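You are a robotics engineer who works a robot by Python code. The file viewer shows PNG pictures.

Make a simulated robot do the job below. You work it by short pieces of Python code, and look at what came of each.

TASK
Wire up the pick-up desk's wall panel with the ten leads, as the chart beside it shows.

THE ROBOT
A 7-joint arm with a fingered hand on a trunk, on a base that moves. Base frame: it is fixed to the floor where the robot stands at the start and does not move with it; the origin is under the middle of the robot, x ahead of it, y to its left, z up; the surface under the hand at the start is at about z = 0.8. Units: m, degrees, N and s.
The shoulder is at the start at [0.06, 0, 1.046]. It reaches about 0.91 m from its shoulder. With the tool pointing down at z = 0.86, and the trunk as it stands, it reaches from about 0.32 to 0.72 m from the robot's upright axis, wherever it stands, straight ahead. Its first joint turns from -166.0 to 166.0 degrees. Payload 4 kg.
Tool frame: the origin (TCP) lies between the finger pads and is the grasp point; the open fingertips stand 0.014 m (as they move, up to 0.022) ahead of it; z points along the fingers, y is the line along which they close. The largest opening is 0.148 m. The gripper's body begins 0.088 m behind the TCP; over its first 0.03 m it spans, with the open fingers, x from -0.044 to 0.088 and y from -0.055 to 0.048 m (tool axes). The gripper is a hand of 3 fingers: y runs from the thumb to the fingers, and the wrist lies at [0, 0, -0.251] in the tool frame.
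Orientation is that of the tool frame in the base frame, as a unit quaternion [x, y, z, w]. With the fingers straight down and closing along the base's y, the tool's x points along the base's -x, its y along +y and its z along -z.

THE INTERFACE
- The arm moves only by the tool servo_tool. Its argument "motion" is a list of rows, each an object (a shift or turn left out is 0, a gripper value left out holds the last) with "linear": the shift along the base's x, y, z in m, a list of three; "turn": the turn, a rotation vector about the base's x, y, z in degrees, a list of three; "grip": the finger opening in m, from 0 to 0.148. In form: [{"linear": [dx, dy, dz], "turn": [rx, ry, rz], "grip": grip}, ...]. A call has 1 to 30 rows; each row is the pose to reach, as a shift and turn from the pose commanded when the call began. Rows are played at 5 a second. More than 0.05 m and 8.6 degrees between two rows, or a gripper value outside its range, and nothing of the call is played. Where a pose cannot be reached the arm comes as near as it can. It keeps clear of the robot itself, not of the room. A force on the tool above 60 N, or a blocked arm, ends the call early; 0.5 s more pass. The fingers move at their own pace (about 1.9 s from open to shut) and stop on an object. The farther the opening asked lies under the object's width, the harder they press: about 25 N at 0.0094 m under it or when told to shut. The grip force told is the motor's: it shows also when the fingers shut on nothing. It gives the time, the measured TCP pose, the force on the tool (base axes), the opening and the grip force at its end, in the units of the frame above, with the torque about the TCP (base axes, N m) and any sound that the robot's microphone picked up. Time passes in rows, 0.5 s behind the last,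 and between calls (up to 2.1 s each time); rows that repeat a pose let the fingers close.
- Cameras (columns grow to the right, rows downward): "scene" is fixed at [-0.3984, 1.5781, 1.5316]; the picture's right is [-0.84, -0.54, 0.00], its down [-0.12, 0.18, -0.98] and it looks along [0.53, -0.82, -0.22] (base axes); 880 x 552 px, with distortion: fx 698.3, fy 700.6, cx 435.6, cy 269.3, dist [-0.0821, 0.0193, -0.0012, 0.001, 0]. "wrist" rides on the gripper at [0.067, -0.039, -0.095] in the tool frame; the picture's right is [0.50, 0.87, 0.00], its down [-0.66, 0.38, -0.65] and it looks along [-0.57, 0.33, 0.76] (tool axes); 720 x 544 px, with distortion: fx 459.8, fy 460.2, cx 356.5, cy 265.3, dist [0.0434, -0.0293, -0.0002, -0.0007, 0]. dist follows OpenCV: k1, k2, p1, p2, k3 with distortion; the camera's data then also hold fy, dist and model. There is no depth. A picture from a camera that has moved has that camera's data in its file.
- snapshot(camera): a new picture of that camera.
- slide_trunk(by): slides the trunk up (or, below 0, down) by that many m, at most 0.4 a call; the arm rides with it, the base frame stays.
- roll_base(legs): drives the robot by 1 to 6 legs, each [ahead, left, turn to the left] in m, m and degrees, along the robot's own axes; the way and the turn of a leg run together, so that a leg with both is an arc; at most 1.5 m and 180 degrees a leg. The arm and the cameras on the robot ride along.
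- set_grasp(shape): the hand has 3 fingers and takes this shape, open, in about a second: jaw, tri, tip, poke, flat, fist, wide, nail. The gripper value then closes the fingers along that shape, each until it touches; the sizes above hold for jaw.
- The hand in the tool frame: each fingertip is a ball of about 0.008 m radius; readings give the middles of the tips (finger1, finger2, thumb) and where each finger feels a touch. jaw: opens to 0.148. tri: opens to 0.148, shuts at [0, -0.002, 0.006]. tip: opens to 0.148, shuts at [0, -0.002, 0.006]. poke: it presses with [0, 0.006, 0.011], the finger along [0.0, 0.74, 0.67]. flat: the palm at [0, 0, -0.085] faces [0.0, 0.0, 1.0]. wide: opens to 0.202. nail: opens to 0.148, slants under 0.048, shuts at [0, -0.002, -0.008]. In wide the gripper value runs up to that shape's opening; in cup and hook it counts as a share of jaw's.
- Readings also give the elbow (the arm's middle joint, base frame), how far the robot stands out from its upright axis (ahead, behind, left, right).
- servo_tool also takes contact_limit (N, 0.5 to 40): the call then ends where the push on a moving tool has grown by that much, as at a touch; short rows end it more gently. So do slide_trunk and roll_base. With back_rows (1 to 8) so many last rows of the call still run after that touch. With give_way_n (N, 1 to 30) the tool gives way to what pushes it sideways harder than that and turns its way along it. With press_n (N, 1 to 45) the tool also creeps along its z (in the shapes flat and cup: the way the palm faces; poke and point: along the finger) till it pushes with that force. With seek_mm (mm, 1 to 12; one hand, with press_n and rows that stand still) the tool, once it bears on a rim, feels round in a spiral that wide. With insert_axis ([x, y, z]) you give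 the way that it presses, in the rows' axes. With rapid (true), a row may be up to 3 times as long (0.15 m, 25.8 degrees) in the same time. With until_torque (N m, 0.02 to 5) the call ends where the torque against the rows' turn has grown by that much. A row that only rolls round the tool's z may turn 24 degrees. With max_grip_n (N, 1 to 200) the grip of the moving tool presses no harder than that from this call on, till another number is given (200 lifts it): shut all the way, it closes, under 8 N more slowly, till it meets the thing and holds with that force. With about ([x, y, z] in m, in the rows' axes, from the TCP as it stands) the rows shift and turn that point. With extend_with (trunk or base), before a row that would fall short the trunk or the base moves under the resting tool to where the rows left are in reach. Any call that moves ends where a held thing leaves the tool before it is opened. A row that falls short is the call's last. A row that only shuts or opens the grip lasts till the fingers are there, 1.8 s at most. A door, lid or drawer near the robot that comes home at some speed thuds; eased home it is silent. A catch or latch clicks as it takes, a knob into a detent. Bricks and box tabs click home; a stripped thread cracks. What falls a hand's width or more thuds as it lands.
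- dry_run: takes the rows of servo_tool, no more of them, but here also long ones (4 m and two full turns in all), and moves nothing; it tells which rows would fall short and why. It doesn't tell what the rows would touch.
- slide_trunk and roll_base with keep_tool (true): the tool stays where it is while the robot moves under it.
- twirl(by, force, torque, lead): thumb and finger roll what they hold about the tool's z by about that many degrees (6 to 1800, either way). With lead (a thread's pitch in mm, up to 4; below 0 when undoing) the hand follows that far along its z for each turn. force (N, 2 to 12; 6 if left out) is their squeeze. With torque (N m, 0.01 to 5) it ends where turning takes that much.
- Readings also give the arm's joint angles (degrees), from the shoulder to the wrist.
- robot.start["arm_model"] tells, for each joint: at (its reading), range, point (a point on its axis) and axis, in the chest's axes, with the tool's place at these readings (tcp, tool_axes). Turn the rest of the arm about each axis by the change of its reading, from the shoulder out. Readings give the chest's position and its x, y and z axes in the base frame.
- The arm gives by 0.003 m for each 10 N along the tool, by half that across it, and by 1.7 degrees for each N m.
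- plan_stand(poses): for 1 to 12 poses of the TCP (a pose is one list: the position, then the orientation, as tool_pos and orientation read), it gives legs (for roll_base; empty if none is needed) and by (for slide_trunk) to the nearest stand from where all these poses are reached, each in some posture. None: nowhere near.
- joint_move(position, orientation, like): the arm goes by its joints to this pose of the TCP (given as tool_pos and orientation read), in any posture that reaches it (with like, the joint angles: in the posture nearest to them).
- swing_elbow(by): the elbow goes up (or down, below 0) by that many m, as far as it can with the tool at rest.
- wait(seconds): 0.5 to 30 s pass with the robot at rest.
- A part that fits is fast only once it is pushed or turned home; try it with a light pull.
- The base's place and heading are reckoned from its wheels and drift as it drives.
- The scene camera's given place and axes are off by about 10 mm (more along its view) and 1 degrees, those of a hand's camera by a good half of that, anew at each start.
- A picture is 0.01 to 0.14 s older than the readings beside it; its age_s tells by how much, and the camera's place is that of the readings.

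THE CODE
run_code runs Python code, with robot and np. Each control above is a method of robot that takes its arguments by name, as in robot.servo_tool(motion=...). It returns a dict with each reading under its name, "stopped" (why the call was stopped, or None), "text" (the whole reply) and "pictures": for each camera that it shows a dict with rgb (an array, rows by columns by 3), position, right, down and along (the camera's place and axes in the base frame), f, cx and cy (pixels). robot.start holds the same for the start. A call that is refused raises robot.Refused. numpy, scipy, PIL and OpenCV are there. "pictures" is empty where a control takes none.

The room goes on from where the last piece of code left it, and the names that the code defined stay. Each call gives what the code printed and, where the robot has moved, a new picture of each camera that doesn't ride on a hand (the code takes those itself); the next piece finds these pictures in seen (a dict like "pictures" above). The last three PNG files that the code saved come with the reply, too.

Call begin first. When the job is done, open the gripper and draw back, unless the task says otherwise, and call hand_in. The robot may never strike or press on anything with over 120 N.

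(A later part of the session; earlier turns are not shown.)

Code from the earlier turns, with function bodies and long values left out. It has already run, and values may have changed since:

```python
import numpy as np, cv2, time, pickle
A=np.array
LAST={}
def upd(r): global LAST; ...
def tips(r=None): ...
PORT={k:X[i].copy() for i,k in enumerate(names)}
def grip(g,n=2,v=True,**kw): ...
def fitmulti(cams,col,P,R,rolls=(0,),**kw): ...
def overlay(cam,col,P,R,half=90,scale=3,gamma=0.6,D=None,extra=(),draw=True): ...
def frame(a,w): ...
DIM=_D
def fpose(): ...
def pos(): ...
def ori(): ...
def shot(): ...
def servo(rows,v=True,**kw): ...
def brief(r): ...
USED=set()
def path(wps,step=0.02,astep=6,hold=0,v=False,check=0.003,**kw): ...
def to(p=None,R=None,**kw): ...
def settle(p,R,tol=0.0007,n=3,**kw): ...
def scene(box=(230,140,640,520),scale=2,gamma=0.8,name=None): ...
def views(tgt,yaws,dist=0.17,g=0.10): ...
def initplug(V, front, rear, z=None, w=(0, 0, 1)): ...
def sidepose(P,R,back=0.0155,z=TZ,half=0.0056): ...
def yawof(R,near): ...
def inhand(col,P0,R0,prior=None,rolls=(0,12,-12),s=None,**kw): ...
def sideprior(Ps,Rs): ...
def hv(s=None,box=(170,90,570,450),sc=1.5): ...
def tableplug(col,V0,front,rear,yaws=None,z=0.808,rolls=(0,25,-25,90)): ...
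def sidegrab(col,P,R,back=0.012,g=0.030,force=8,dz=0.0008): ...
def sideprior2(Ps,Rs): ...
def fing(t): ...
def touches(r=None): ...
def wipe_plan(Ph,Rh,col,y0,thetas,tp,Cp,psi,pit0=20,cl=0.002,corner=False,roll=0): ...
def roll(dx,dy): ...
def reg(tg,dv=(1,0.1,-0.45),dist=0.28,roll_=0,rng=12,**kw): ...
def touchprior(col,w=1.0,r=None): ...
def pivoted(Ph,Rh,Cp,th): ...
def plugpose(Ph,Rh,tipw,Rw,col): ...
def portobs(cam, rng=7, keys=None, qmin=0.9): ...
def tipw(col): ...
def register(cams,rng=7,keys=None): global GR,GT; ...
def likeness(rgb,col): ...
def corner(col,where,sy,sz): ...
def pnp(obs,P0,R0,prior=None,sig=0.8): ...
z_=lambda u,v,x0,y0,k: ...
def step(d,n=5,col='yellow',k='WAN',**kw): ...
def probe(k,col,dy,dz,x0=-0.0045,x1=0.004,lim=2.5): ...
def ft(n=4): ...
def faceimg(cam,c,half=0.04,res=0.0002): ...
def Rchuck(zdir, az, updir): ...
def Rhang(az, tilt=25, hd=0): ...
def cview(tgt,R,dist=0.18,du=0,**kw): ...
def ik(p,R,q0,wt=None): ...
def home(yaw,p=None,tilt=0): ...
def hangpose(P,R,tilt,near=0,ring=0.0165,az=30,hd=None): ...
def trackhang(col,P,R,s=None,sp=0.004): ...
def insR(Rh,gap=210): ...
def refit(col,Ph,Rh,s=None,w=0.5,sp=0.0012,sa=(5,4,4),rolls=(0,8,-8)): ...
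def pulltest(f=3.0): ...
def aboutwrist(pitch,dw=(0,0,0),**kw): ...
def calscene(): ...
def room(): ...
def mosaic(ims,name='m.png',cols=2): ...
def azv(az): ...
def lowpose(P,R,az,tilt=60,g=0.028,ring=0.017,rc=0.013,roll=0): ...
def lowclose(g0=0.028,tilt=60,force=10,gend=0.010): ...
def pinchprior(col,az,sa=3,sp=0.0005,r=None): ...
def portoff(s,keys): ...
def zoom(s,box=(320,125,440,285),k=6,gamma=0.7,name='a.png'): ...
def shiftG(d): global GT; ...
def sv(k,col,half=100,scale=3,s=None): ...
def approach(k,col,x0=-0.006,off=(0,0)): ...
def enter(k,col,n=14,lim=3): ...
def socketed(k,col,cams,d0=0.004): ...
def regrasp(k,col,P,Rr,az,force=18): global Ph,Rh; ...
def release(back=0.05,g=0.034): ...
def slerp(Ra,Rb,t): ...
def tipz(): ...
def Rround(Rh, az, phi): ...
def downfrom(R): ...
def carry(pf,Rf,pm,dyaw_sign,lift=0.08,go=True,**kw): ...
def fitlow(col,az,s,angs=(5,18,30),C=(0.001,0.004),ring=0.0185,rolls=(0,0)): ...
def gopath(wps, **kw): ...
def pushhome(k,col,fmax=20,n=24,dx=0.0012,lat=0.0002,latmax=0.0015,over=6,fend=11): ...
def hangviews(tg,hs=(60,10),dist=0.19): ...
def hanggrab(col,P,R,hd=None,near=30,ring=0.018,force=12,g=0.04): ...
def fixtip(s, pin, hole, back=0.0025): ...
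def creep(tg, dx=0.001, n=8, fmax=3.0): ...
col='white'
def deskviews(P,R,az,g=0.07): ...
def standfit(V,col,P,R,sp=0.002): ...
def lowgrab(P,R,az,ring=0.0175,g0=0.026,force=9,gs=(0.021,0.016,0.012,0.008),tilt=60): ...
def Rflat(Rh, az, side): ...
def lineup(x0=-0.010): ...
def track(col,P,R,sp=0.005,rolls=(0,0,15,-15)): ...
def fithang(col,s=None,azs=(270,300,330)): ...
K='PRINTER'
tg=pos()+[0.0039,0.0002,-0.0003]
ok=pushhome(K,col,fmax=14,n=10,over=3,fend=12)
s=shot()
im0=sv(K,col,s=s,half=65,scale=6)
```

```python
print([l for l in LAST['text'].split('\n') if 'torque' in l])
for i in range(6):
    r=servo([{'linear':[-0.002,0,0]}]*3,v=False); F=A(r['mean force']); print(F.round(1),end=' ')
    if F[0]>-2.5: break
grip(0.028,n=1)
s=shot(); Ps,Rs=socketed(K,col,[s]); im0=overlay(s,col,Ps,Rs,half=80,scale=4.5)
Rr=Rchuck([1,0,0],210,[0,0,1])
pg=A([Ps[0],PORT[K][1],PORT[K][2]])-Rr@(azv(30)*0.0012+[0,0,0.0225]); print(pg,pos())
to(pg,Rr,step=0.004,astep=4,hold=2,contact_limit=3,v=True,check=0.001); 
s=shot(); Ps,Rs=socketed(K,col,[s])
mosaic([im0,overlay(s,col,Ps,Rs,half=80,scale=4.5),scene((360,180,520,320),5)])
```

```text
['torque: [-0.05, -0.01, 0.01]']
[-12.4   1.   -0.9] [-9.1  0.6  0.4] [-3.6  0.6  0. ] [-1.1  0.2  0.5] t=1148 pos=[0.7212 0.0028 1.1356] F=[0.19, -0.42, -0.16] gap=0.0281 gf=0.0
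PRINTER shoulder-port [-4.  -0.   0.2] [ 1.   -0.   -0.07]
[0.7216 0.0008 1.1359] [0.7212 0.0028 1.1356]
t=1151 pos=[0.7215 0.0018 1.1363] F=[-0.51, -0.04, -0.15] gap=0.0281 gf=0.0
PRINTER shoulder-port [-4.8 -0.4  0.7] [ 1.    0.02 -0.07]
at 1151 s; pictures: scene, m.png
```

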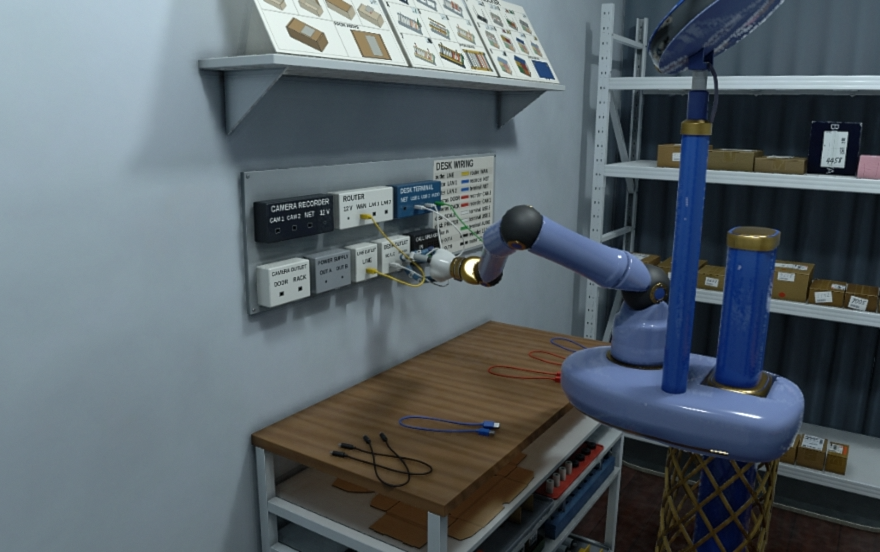

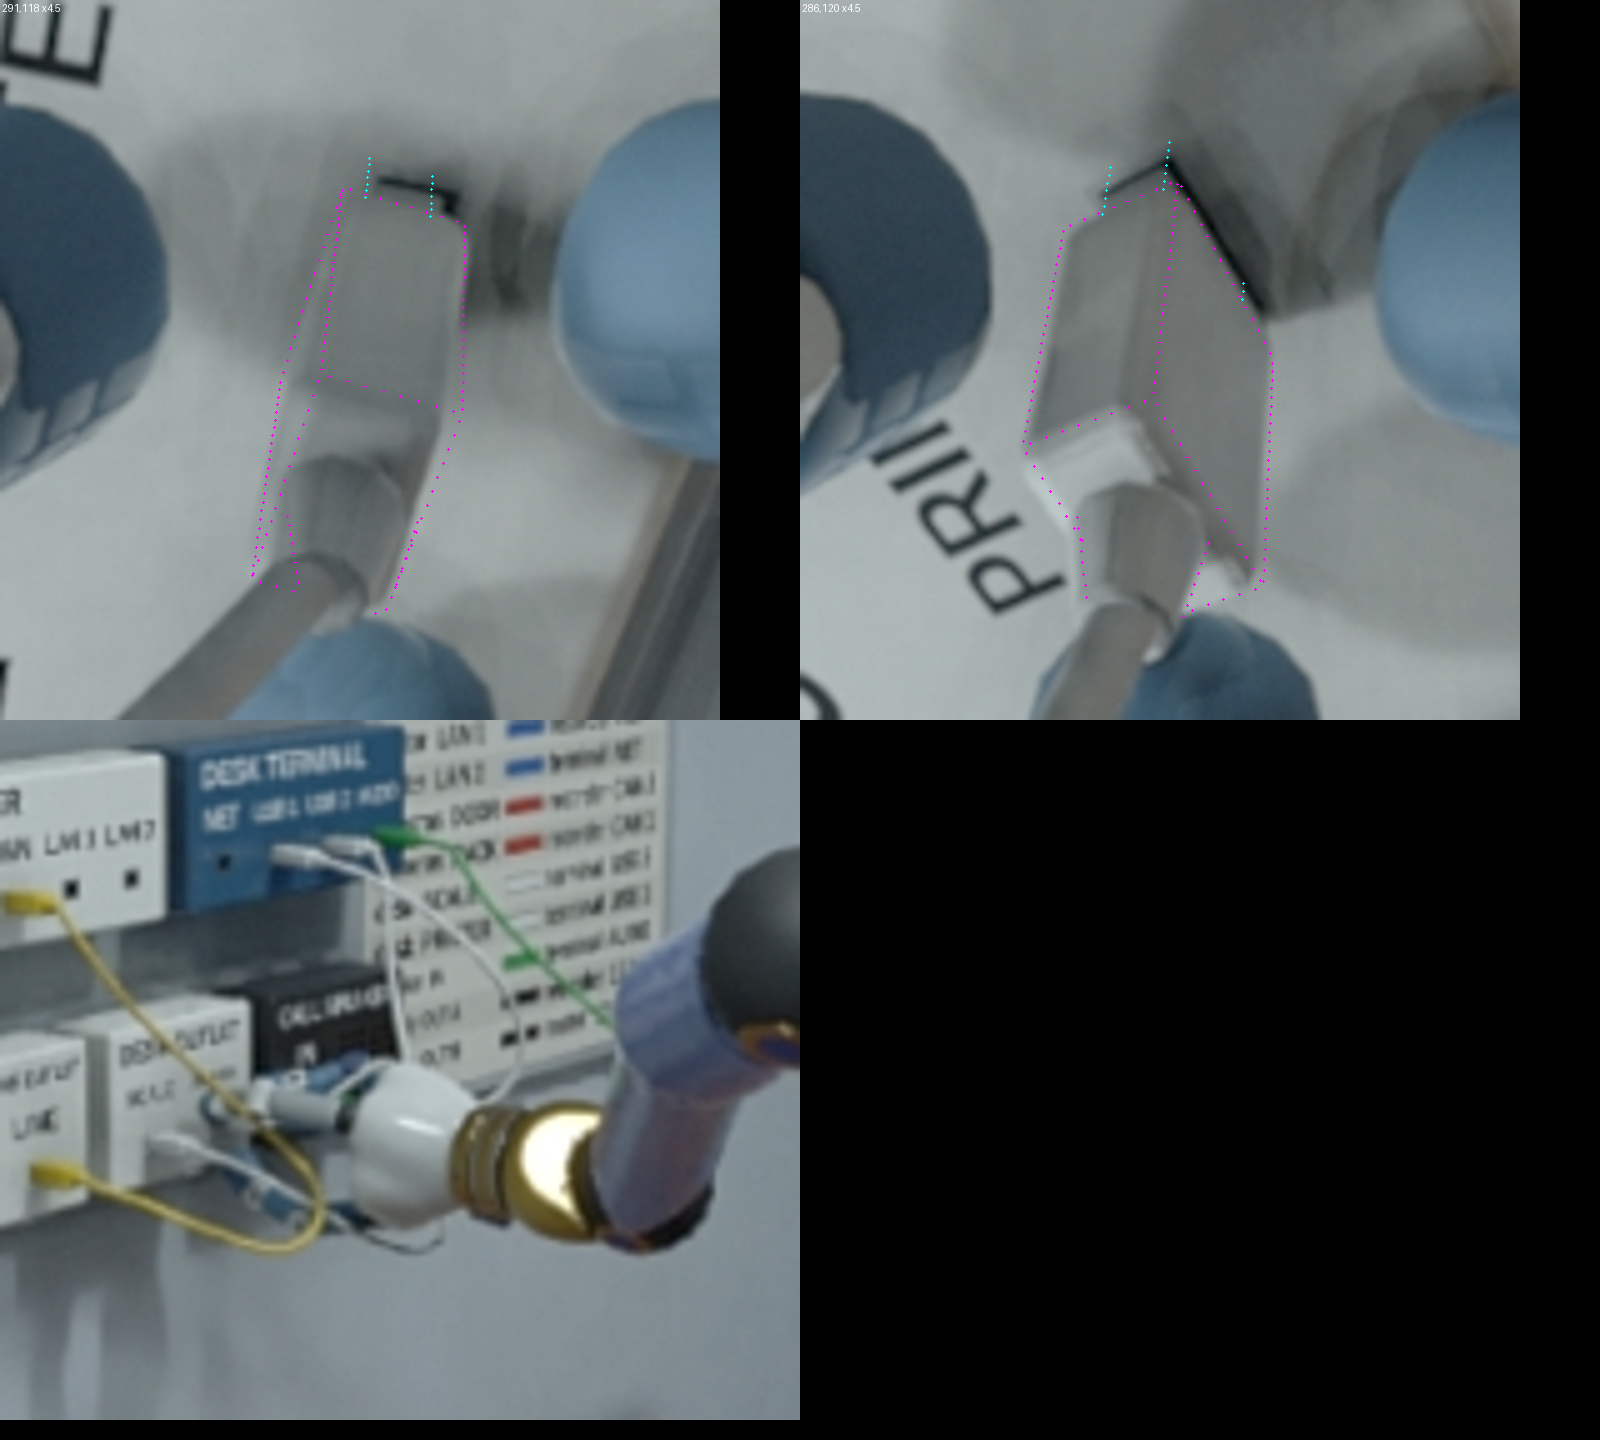

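```python
grip(0,n=3,max_grip_n=16)
p,Q=fpose(); Ph,Rh=Q.T@(A([Ps[0],PORT[K][1],PORT[K][2]])-p),Q.T@frame([1,0,0],[0,1,0])
ok=pushhome(K,col,fmax=16,n=16,over=3,fend=12)
s=shot(); im0=sv(K,col,s=s,half=65,scale=6); im0.save('a.png')
if ok: pulltest(2.0)
```

```text
t=1153 pos=[0.7217 0.0015 1.1361] F=[-0.01, -0.02, -0.05] gap=0.0106 gf=11.4 touch:[[.0066,.0024,.006],[-.0056,.0037,.0046],[.0026,-.0086,.006]]
5.9:2(0.1,0.8) | 6.1:3(0.1,0.8) | 6.4:5(-0.1,0.5) | 7.2:8(-0.3,-0.1) | 7.6:11(0.3,-0.2) | 8.1:13(0.1,-0.1) | 10.2:13(-0.5,-0.3) | 11.9:11(-0.5,0.0) heard: snap | 11.9:12(-0.3,0.3)
t=1159 pos=[0.728  0.0013 1.137 ] F=[-12.45, -0.35, 0.3] gap=0.0105 gf=15.6 touch:[[.0061,.0023,.0055],[-.0043,.0045,.0049],[.0024,-.0074,.0046]]
pull -0.0:-8.9 | 0.4:-3.6 | -0.4:-1.2 | -0.6:0.9 | -1.6:4.5
at 1163 s; pictures: scene, a.png
```

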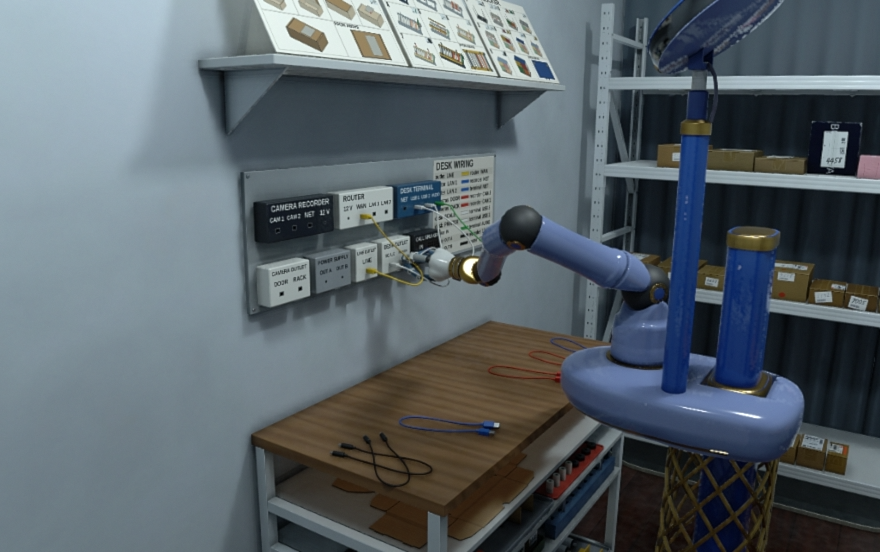

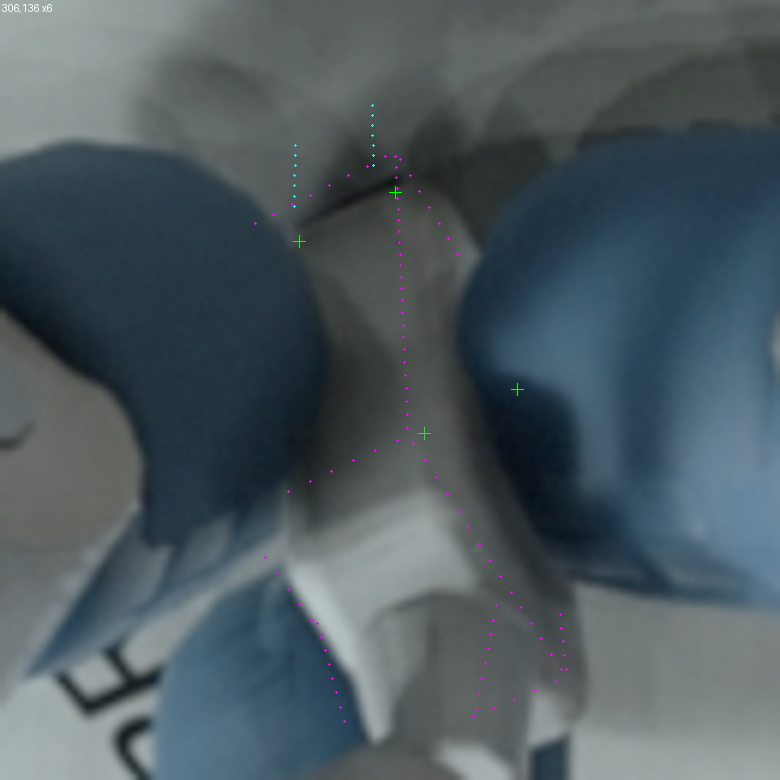

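```python
r=release(back=0.035,g=0.034); USED.add(K)
s=shot(); Ps,Rs=socketed(K,col,[s])
mosaic([hv(s,(0,0,720,544),1.3),scene((360,180,520,320),5.5)])
```

```text
t=1167 pos=[0.6903 0.0012 1.1358] F=[0.8, 0.6, 0.2] gap=0.0341 gf=0.0
PRINTER shoulder-port [ 3.4 -0.1  0.1] [ 1.    0.02 -0.  ]
at 1167 s; pictures: scene, m.png
```

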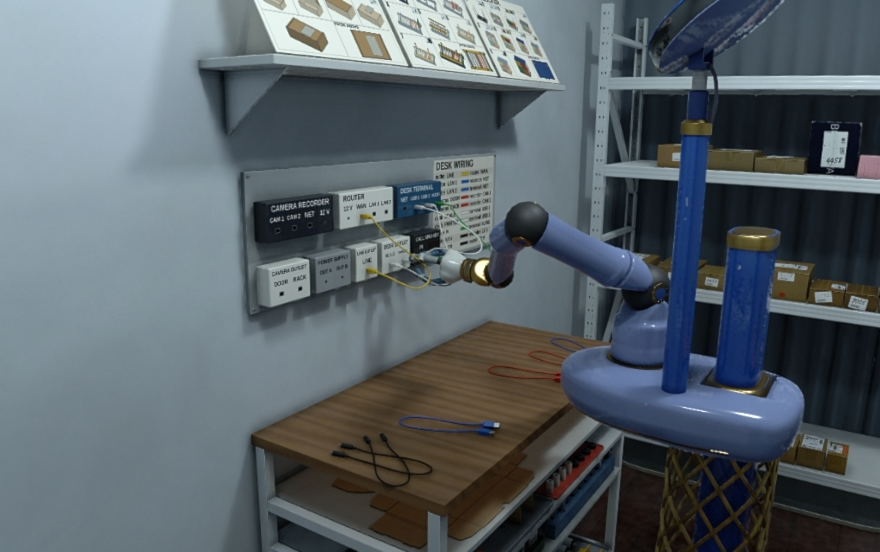

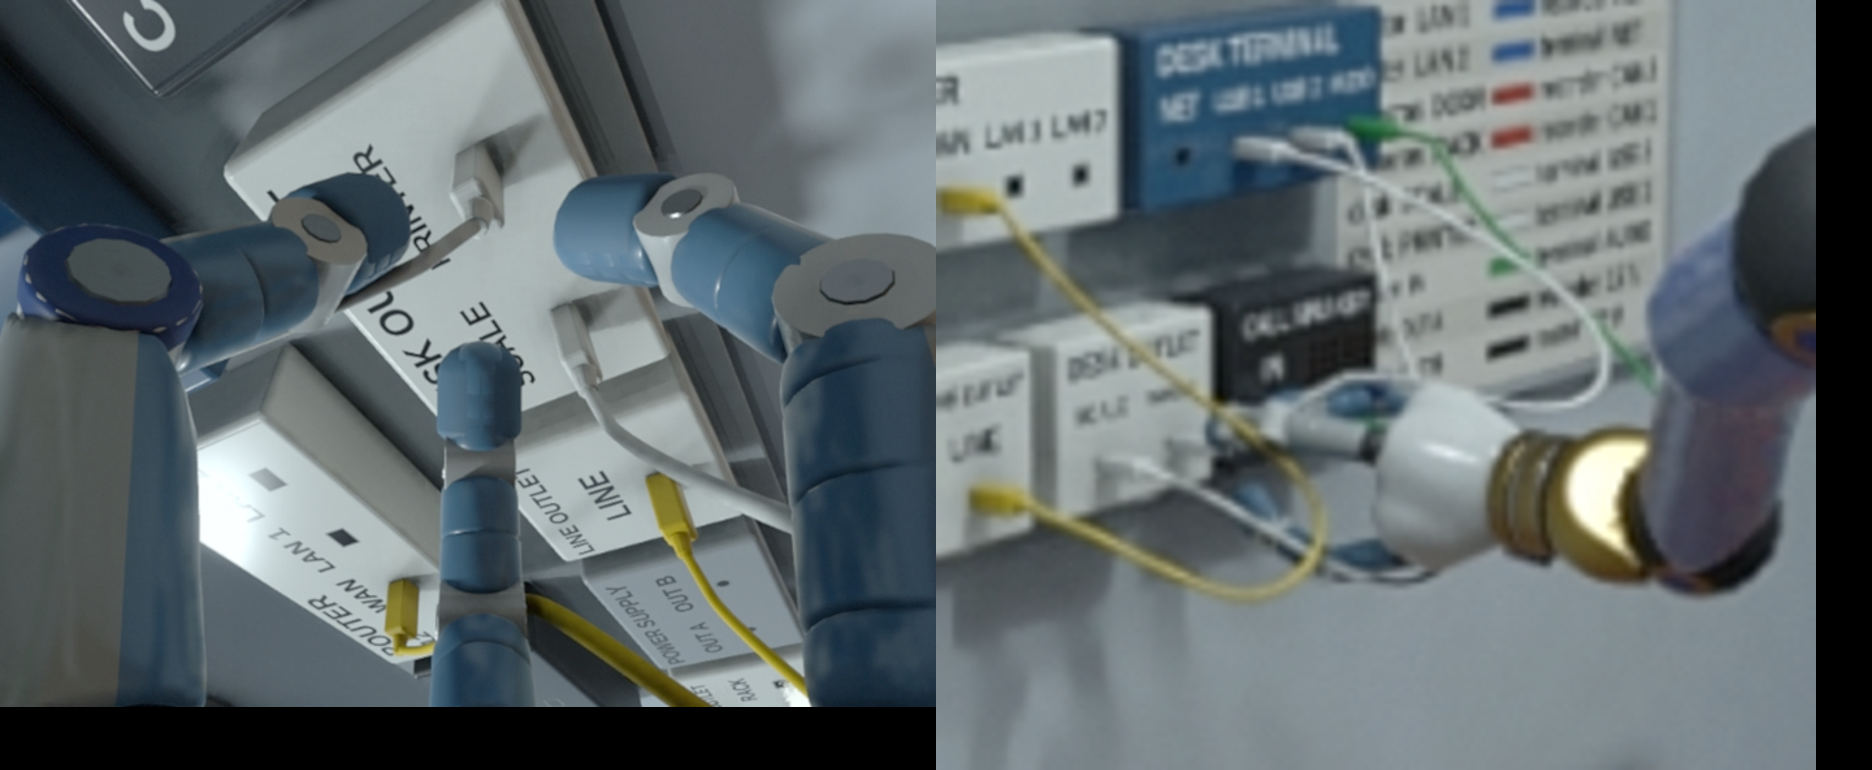

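```python
p,Q=fpose()
r=path([(p+[-0.015,0.0,0.03],Q),(p+[-0.05,0.0,0.045],Q),(p+[-0.09,0.0,0.045],Q)],step=0.008,contact_limit=2.5,v=True)
im0=scene((360,180,540,320),5); s=shot()
if not r['stopped']:
    r=upd(robot.roll_base(legs=[[-0.09,0,0]],contact_limit=3)); print(brief(r))
mosaic([im0,scene((360,180,540,320),5),hv(s,(0,0,720,544),1.2)])
```

```text
t=1172 pos=[0.5998 0.0015 1.1815] F=[-0.4, -0.4, -0.2] gap=0.0354 gf=0.0
t=1174 pos=[0.5087 0.0008 1.1823] F=[-0.2, 0.0, -0.3] gap=0.0354 gf=0.0
at 1174 s; pictures: scene, m.png
```

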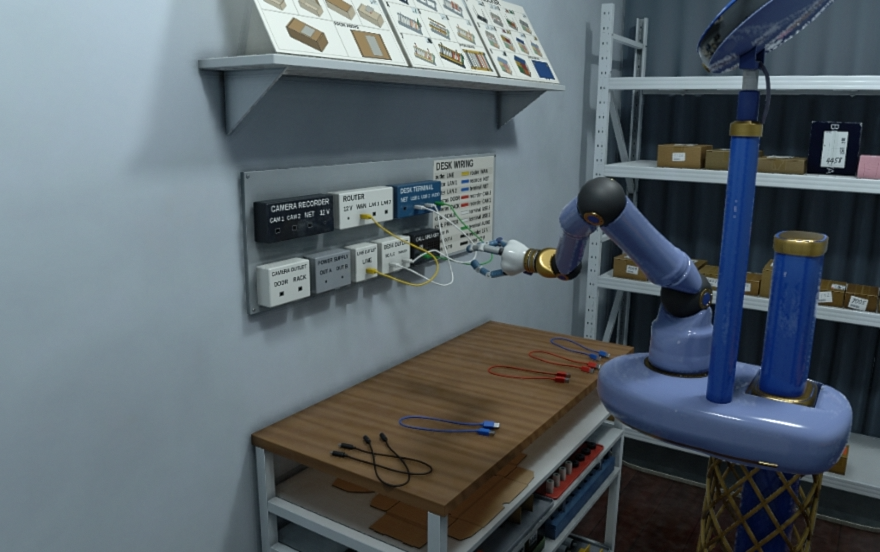

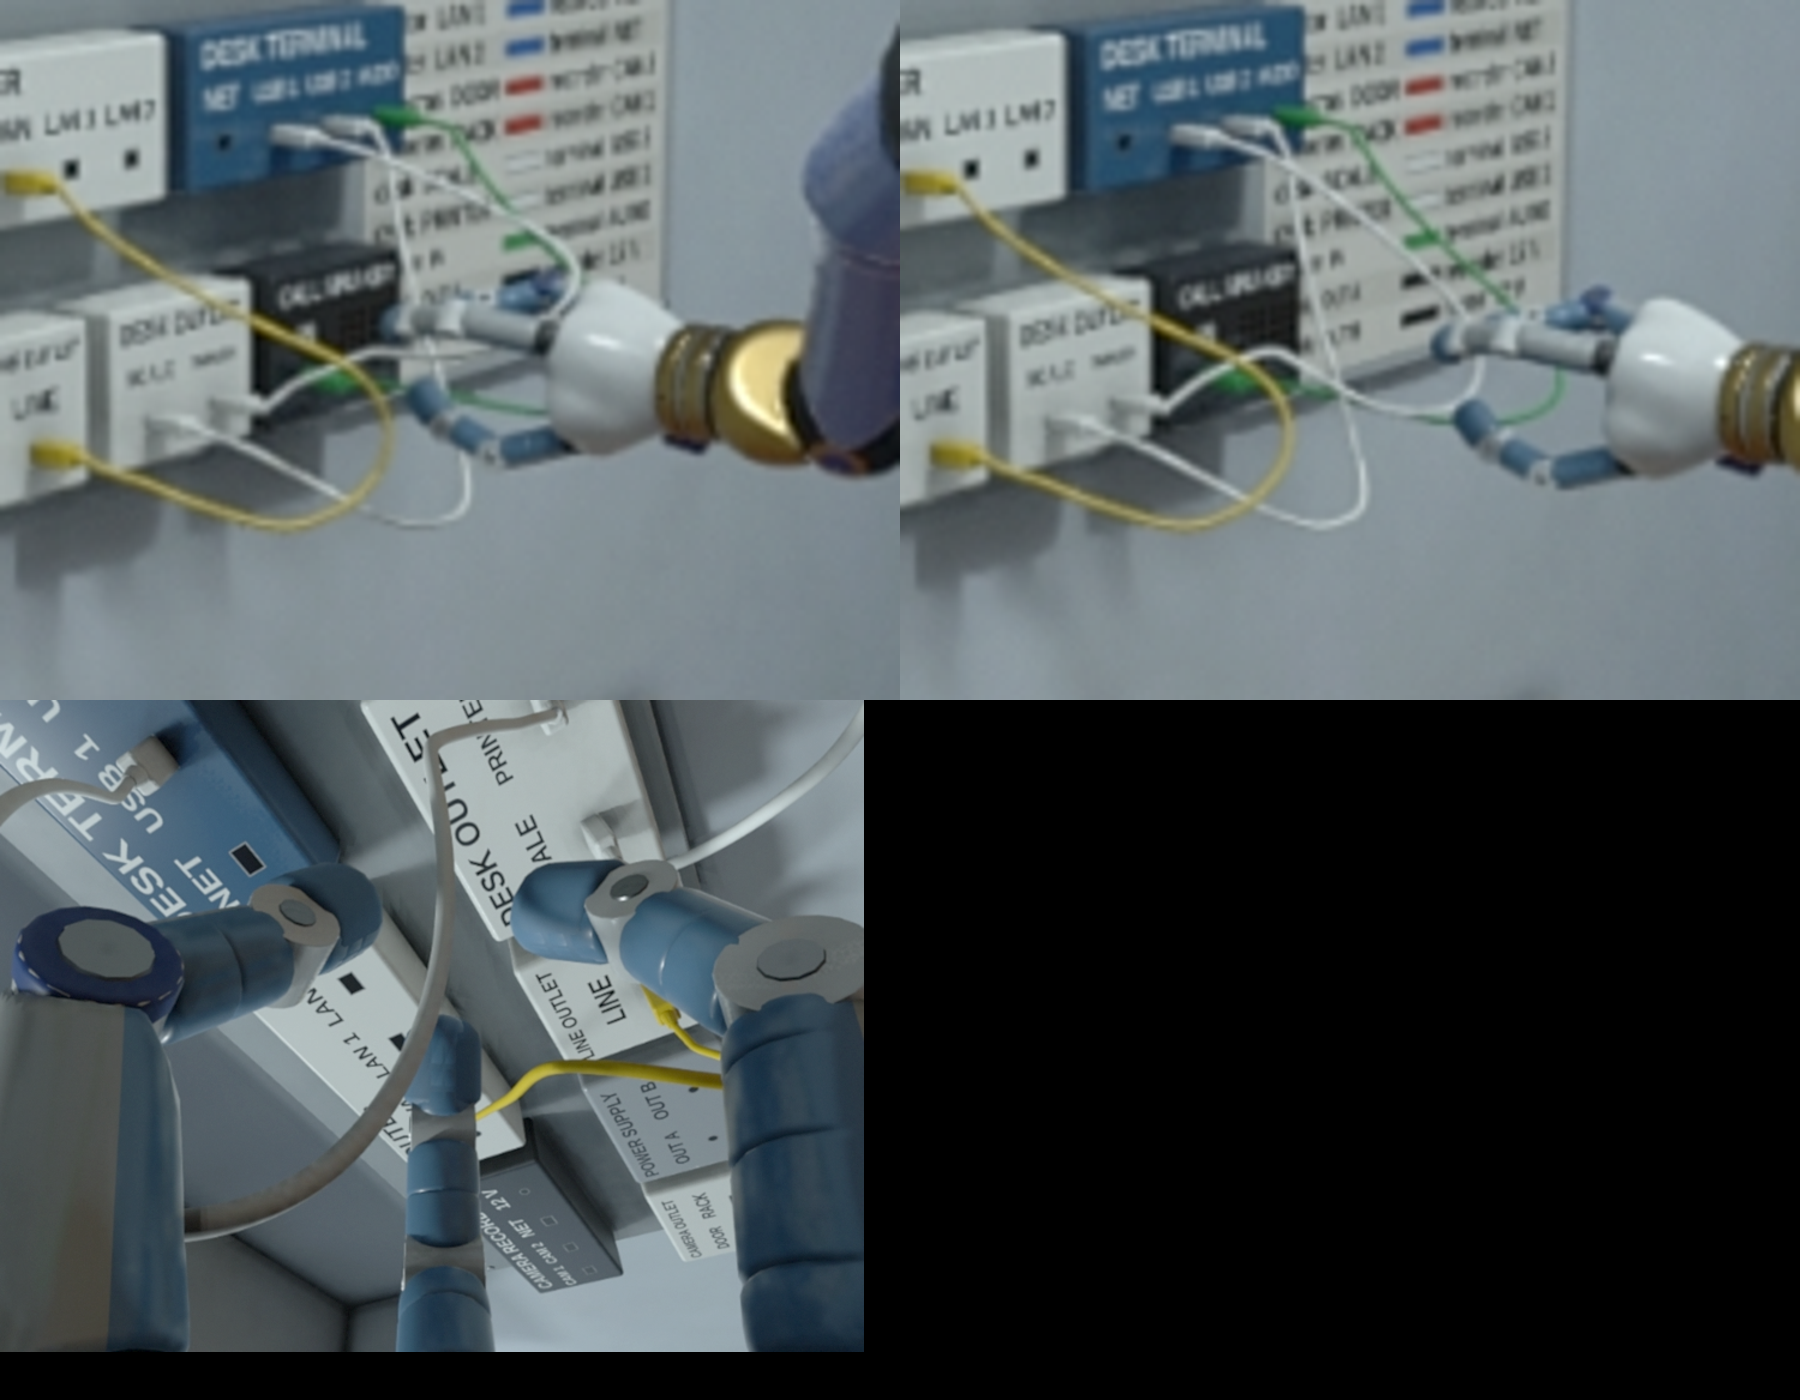

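```python
aboutwrist(70,dw=(0.03,0,0.07),v=True)
roll(0.09,0.34)
home(0,p=[0.42,0.33,1.08])
c=reg([0.748,0.36,1.21],dv=(1,0.1,-0.35),dist=0.34,grip=0.13)
home(-30,p=[0.44,0.36,1.05])
V0=views(A([0.47,0.44,0.806]),[-60,30],dist=0.27,g=0.148)
mosaic([hv(v,(0,0,720,544),1.35) for v in V0])
```

```text
t=1178 pos=[0.3756 0.0017 1.0159] F=[0.8, 0.6, 0.3] gap=0.0354 gf=0.0
t=1181 pos=[0.4699 0.3321 1.0161] F=[0.2, 0.2, 0.3] gap=0.0354 gf=0.0 base [0.006 0.327 1.149]
t=1183 pos=[0.4202 0.3301 1.0799] F=[0.4, -0.1, -0.1] gap=0.0354 gf=0.1 [-7.0, 5.0, -5.9, 119.0, 0.7, 55.9, -90.2]
register ['OUTB', 'C12', 'RACK', 'OUTA', 'CAM1', 'CAM2', 'DOOR'] [-1.73  4.13  1.34  0.18] max res 0.2
t=1188 pos=[0.44   0.3603 1.0495] F=[-0.8, -1.0, 0.2] gap=0.1290 gf=0.0 [-8.7, 11.3, -3.5, 117.4, 0.8, 51.0, -55.9]
at 1192 s; pictures: scene, m.png
```

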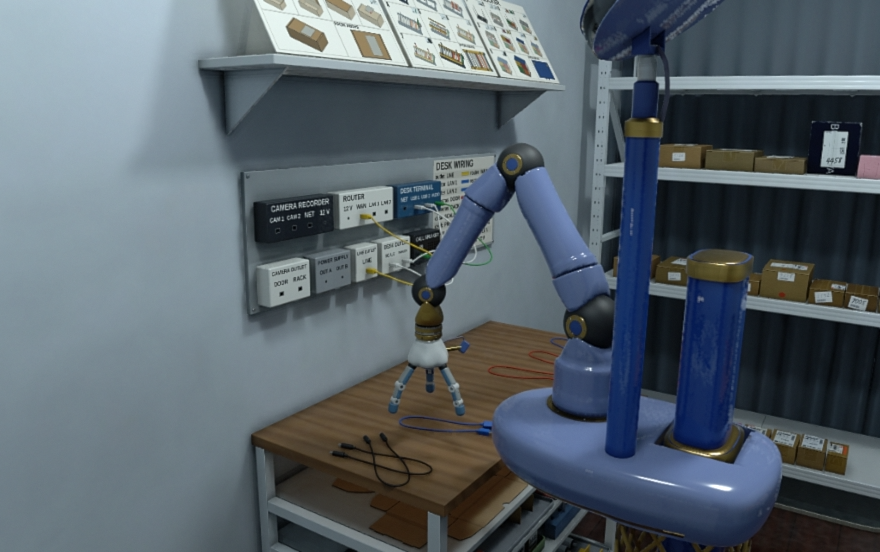

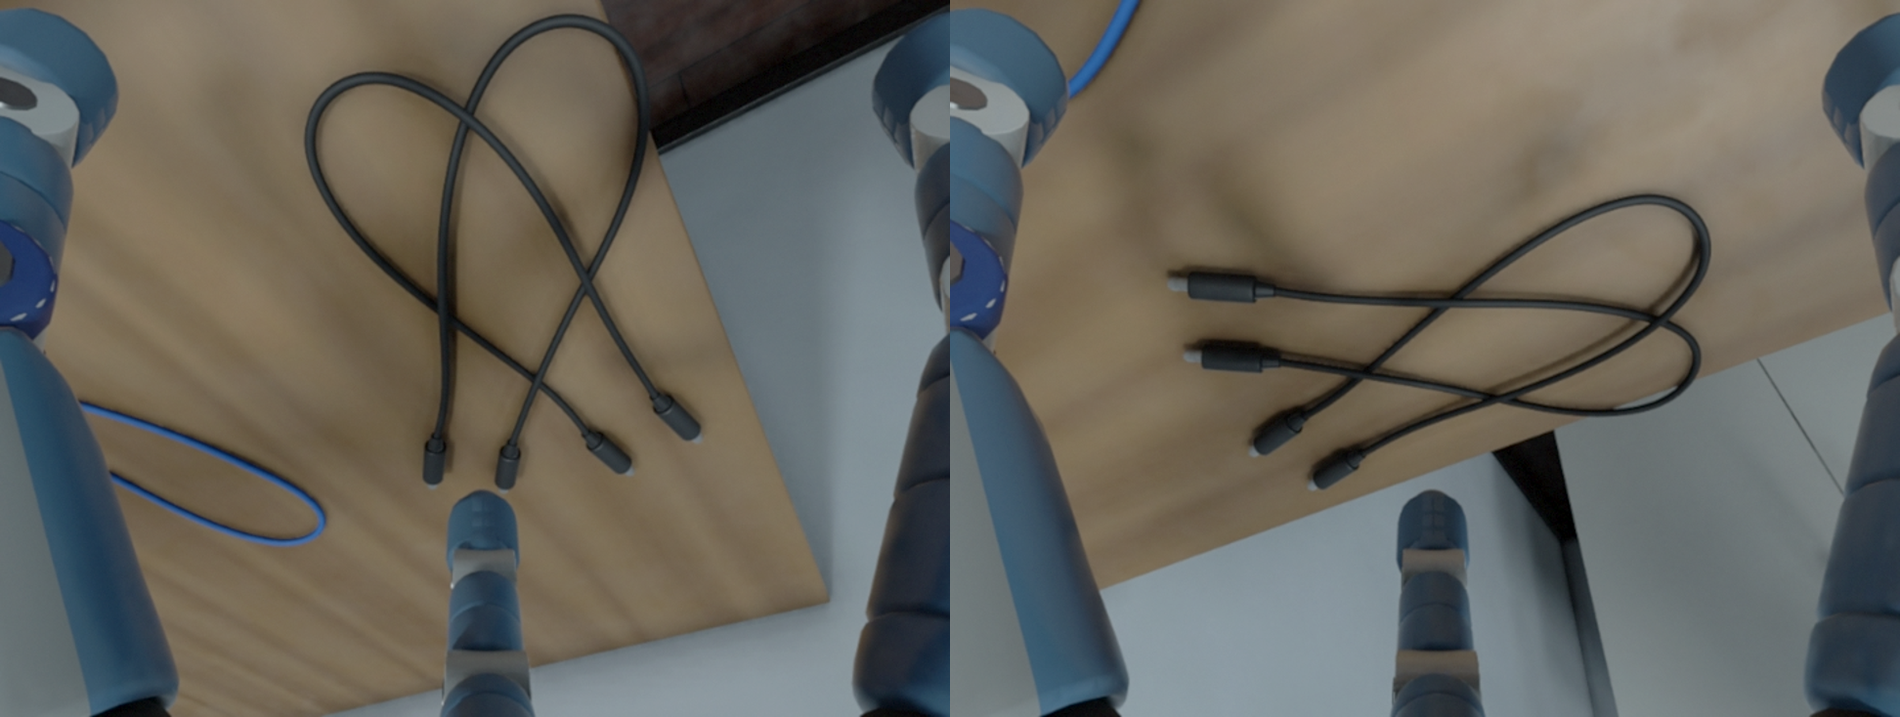

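```python
col='black'; az=270
P,R=initplug(V0,[(328,365),(181,215)],[(330,336),(231,219)]); print(P,R[:,0])
P[2]=0.8058; R=frame([R[0,0],R[1,0],0],[0,0,1])
Rv=Rchuck([0,0,-1],az,R[:,0]); ya=yawof(Rv,30); print(ya)
home(ya,p=[0.48,0.38,0.98])
V=deskviews(P,R,az); print(LAST['joint angles'])
DIM['dc'].update(L=0.0255,W=0.0115,N=0.0115)
P,R,s_,n=fitmulti(V,col,P,R,rolls=(0,0,0),sp=0.003,sa=(2,5,5)); print(P,R[:,0],s_/n)
mosaic([overlay(v,col,P,R,half=80,scale=5) for v in V])
```

```text
[0.5417 0.368  0.8076] [ 0.7993 -0.5915  0.1059]
53.49936994744801
t=1194 pos=[0.4808 0.3802 0.9798] F=[-0.8, -0.3, 1.1] gap=0.1455 gf=0.0 [-7.3, 24.6, 0.5, 112.4, -0.2, 42.9, -136.4]
[-85.2, 74.1, -53.2, 131.6, 9.6, -7.6, -92.5]
[0.5413 0.3695 0.8061] [ 0.8379 -0.5448 -0.0344] 0.4756654997871966
at 1197 s; pictures: scene, m.png
```

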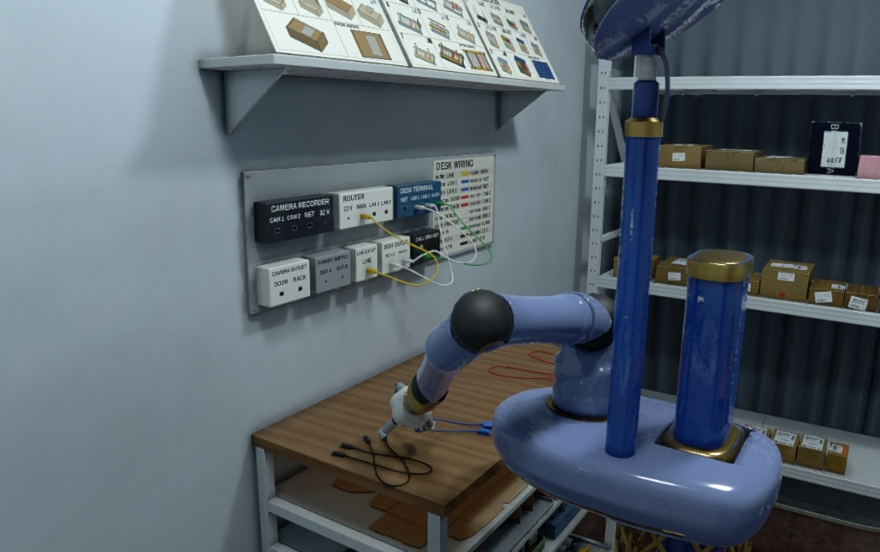

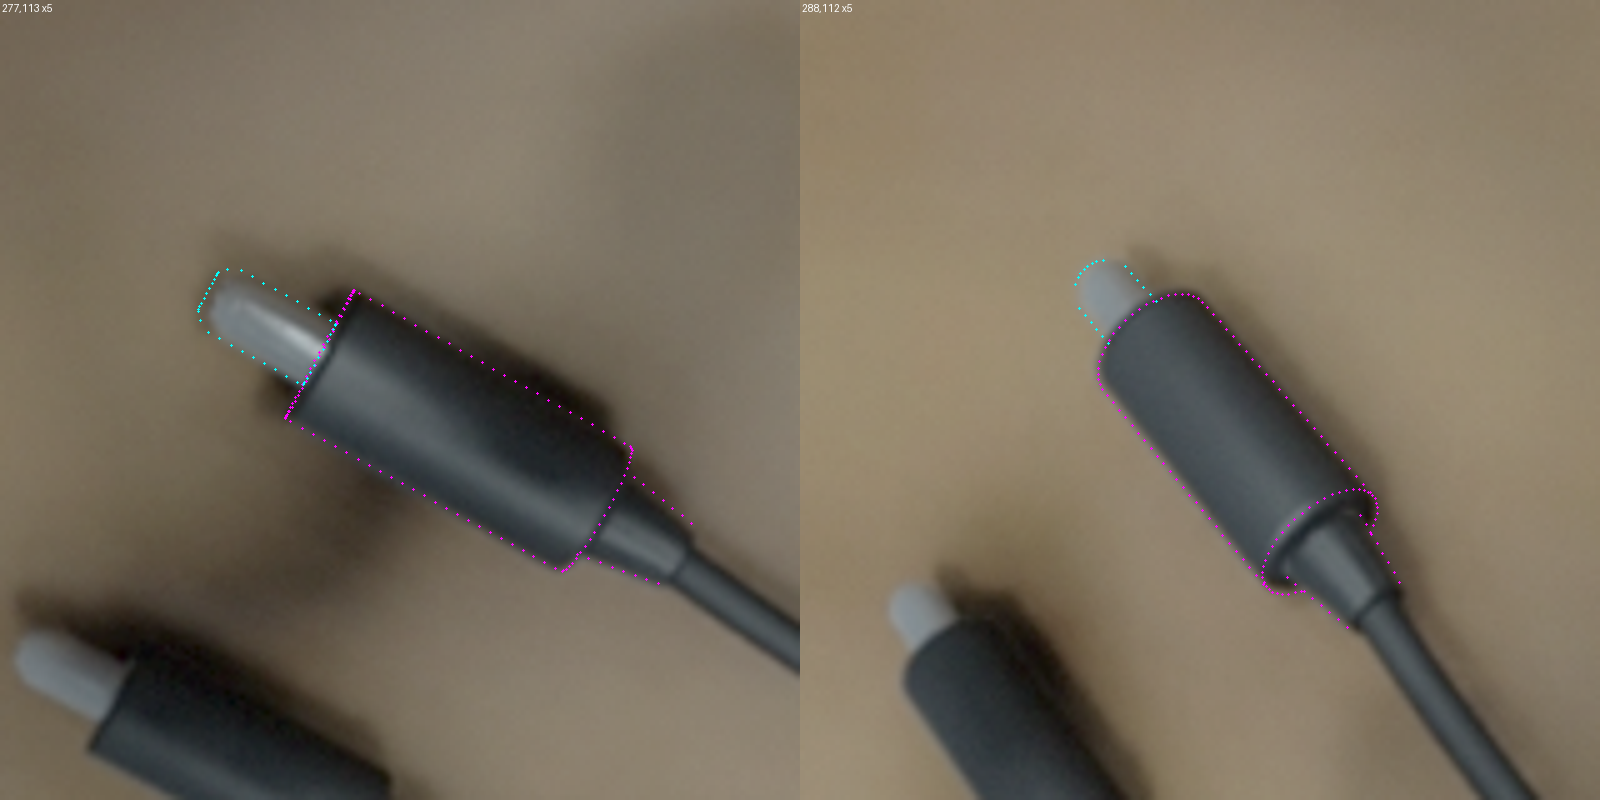

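```python
DIM['dc'].update(T=0.0096,ch=0.0018)
po,pc,Rg=lowpose(P,R,az,g=0.026,ring=0.018)
to(po+[0,0,0.014],Rg,step=0.015,hold=2,check=None,grip=0.026)
s=shot(); P,R,s_,n=fitmulti(V+[s],col,P,R,rolls=(0,),sp=0.001,sa=(2,2,2)); im0=overlay(s,col,P,R,half=110,scale=3)
lowgrab(P,R,az,ring=0.018,force=8,gs=(0.021,0.018,0.014,0.010))
pg,Qg=fpose()
to(pos()+[0,0,0.015],step=0.005,hold=2,check=None,v=True); print(tips().round(4).tolist())
s=shot(); Ph,Rh,c=fitlow(col,az,s,angs=(15,30,40),C=(0.004,0.004))
mosaic([im0,overlay(c,col,Ph,Rh,half=80,scale=4.5)])
```

```text
t=1203 pos=[0.5244 0.3807 0.8201] F=[1.2, -0.3, 1.2] gap=0.0268 gf=0.0 STOPPED: stopped in row 8: the force on the tool changed by as much as was asked touch:[[.0315,.026,-.0049],[-.0322,.026,-.0049],-]
tips [0.8086 0.8079 0.8354] off [-0.6  0.2 -0.7]
0.021 [0.8095 0.8083 0.8318] gf 0.0 [True, True, False] None
0.018 [0.8097 0.809  0.8315] gf 0.1 [True, True, False] None
0.014 [0.8083 0.8094 0.8268] gf 0.1 [True, True, False] None
0.01 [0.8107 0.8102 0.8202] gf 0.0 [True, True, False] None
t=1209 pos=[0.5234 0.3816 0.816 ] F=[0.43, -0.03, 2.92] gap=0.0063 gf=7.8 touch:[[.0044,.0048,.0062],[-.0054,.0055,.005],[.0003,-.0001,.0063]]
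[[0.0102, 0.0043, 0.0041], [-0.011, 0.0036, 0.0051], [0.0, -0.0052, 0.0045]]
t=1210 pos=[0.5232 0.3808 0.8307] F=[-0.1, -0.46, -0.1] gap=0.0000 gf=0.1 STOPPED: stopped in row 6: the held thing left the tool
Traceback (most recent call last):
  File "code181", line 7, in <module>
    to(pos()+[0,0,0.015],step=0.005,hold=2,check=None,v=True); print(tips().round(4).tolist())
    ~~^^^^^^^^^^^^^^^^^^^^^^^^^^^^^^^^^^^^^^^^^^^^^^^^^^^^^^^
RuntimeError: stopped
at 1211 s; pictures: scene
```

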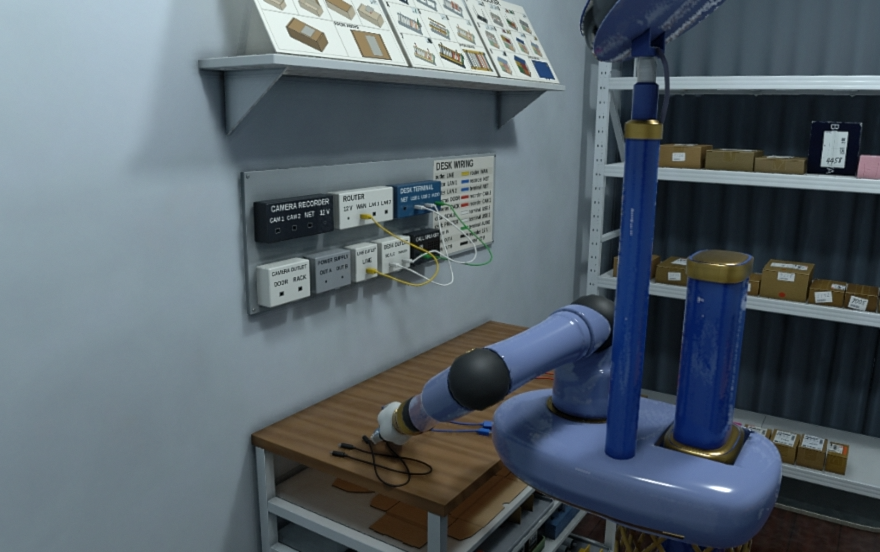

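```python
grip(0.04,n=1,v=False)
to(po+[0,0,0.02],Rg,step=0.01,hold=2,check=None)
s=shot(); pr=lambda Ps,Rs:((Ps[:,2]-0.8059)/0.0004)**2+(Rs[:,2,0]/np.radians(3))**2
P,R,s_,n=fitmulti([s],col,P,R,rolls=(0,0,0),sp=0.003,sa=(2,6,6),prior=pr); print(P,R[:,0],s_/n)
overlay(s,col,P,R,half=130,scale=3).save('a.png')
```

```text
[0.5405 0.3702 0.8059] [ 0.8258 -0.5639  0.0092] 0.5333026738807907
at 1212 s; pictures: scene, a.png
```

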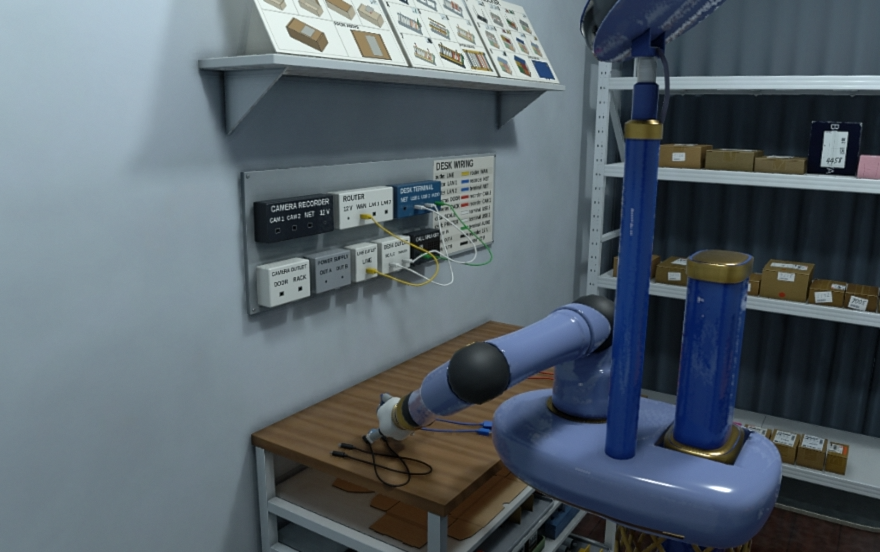

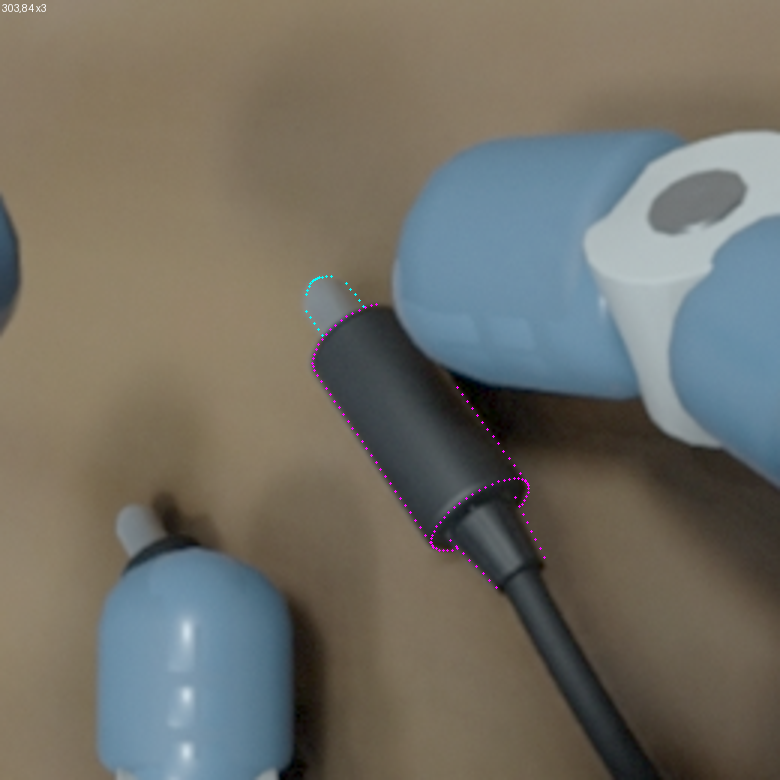

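```python
def lowpinch(P,R,az,ring=0.018,g0=0.023,force=7.5,tilt=57,gs=(0.018,0.0145,0.011,0.0075),dz=(0.0006,0.0004,0,0)):
    po,pc,Rg=lowpose(P,R,az,g=g0,ring=ring,tilt=tilt)
    to(po+[0,0,0.008],Rg,step=0.01,hold=1,check=None,grip=g0); settle(po+[0,0,0.005],Rg,tol=0.0005)
    servo([{'linear':[0,0,-0.001*j]} for j in range(1,9)],contact_limit=1.5); print('tips',tipz(),'off',((pos()-po)*1000).round(1))
    for g,d in zip(gs,dz):
        r=servo([{'linear':[0,0,-d],'grip':g}]*2,max_grip_n=force,v=False); print(g,tipz(),tips().round(4).tolist(),'gf %.1f'%r['gripper_force'],[t is not None for t in touches()],r['stopped'])
        if r['gripper_force']>0.7*force: break
    print(brief(LAST))
lowpinch(P,R,az)
r=gopath([(pos()+[0,0,0.012],ori())],step=0.004,hold=2,check=None,v=True); print(tips().round(4).tolist())
s=shot(); Ph,Rh,c=fitlow(col,az,s,angs=(20,33,45),C=(0.004,0.004))
overlay(c,col,Ph,Rh,half=80,scale=4.5).save('a.png')
```

```text
t=1217 pos=[0.5243 0.3803 0.82  ] F=[-0.2, -0.5, 2.0] gap=0.0219 gf=0.1 STOPPED: stopped in row 8: the force on the tool changed by as much as was asked touch:[[.0199,.0169,.0107],[-.0189,.0155,.0111],-]
tips [0.8087 0.8089 0.8338] off [-0.4 -0.7 -0.2]
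0.018 [0.8102 0.81   0.8297] [[0.0151, 0.0078, 0.0057], [-0.0152, 0.0082, 0.0057], [0.0007, -0.016, 0.0067]] gf 0.2 [True, False, False] None
0.0145 [0.8095 0.8091 0.8278] [[0.0131, 0.0069, 0.0058], [-0.0139, 0.0077, 0.0056], [0.0007, -0.0148, 0.0057]] gf 0.1 [True, False, False] None
0.011 [0.8118 0.8121 0.825 ] [[0.0117, 0.0039, 0.0061], [-0.0115, 0.0041, 0.0055], [0.0001, -0.0103, 0.0039]] gf 0.0 [True, True, False] None
0.0075 [0.8098 0.8097 0.8255] [[0.0121, 0.0063, 0.0062], [-0.0121, 0.0059, 0.0071], [0.0, -0.0124, 0.0061]] gf 0.0 [True, True, False] None
t=1221 pos=[0.5247 0.3805 0.8185] F=[0.05, -0.04, 0.2] gap=0.0075 gf=0.0 touch:[[.0065,.0091,.0078],[-.0059,.0082,.0074],-]
t=1223 pos=[0.5246 0.3801 0.8311] F=[0.01, 0.13, -0.28] gap=0.0079 gf=0.0 touch:[[.0059,.007,.0073],[-.0051,.0082,.0064],-]
[[0.011, 0.0066, 0.0057], [-0.0105, 0.0056, 0.0056], [0.0, -0.0124, 0.0061]]
in hand [-0.     -0.0002  0.0235] [-0.022 -0.537  0.843] [-1.     0.014 -0.017] [0.38, 0.38, 0.38]
at 1223 s; pictures: scene, a.png
```

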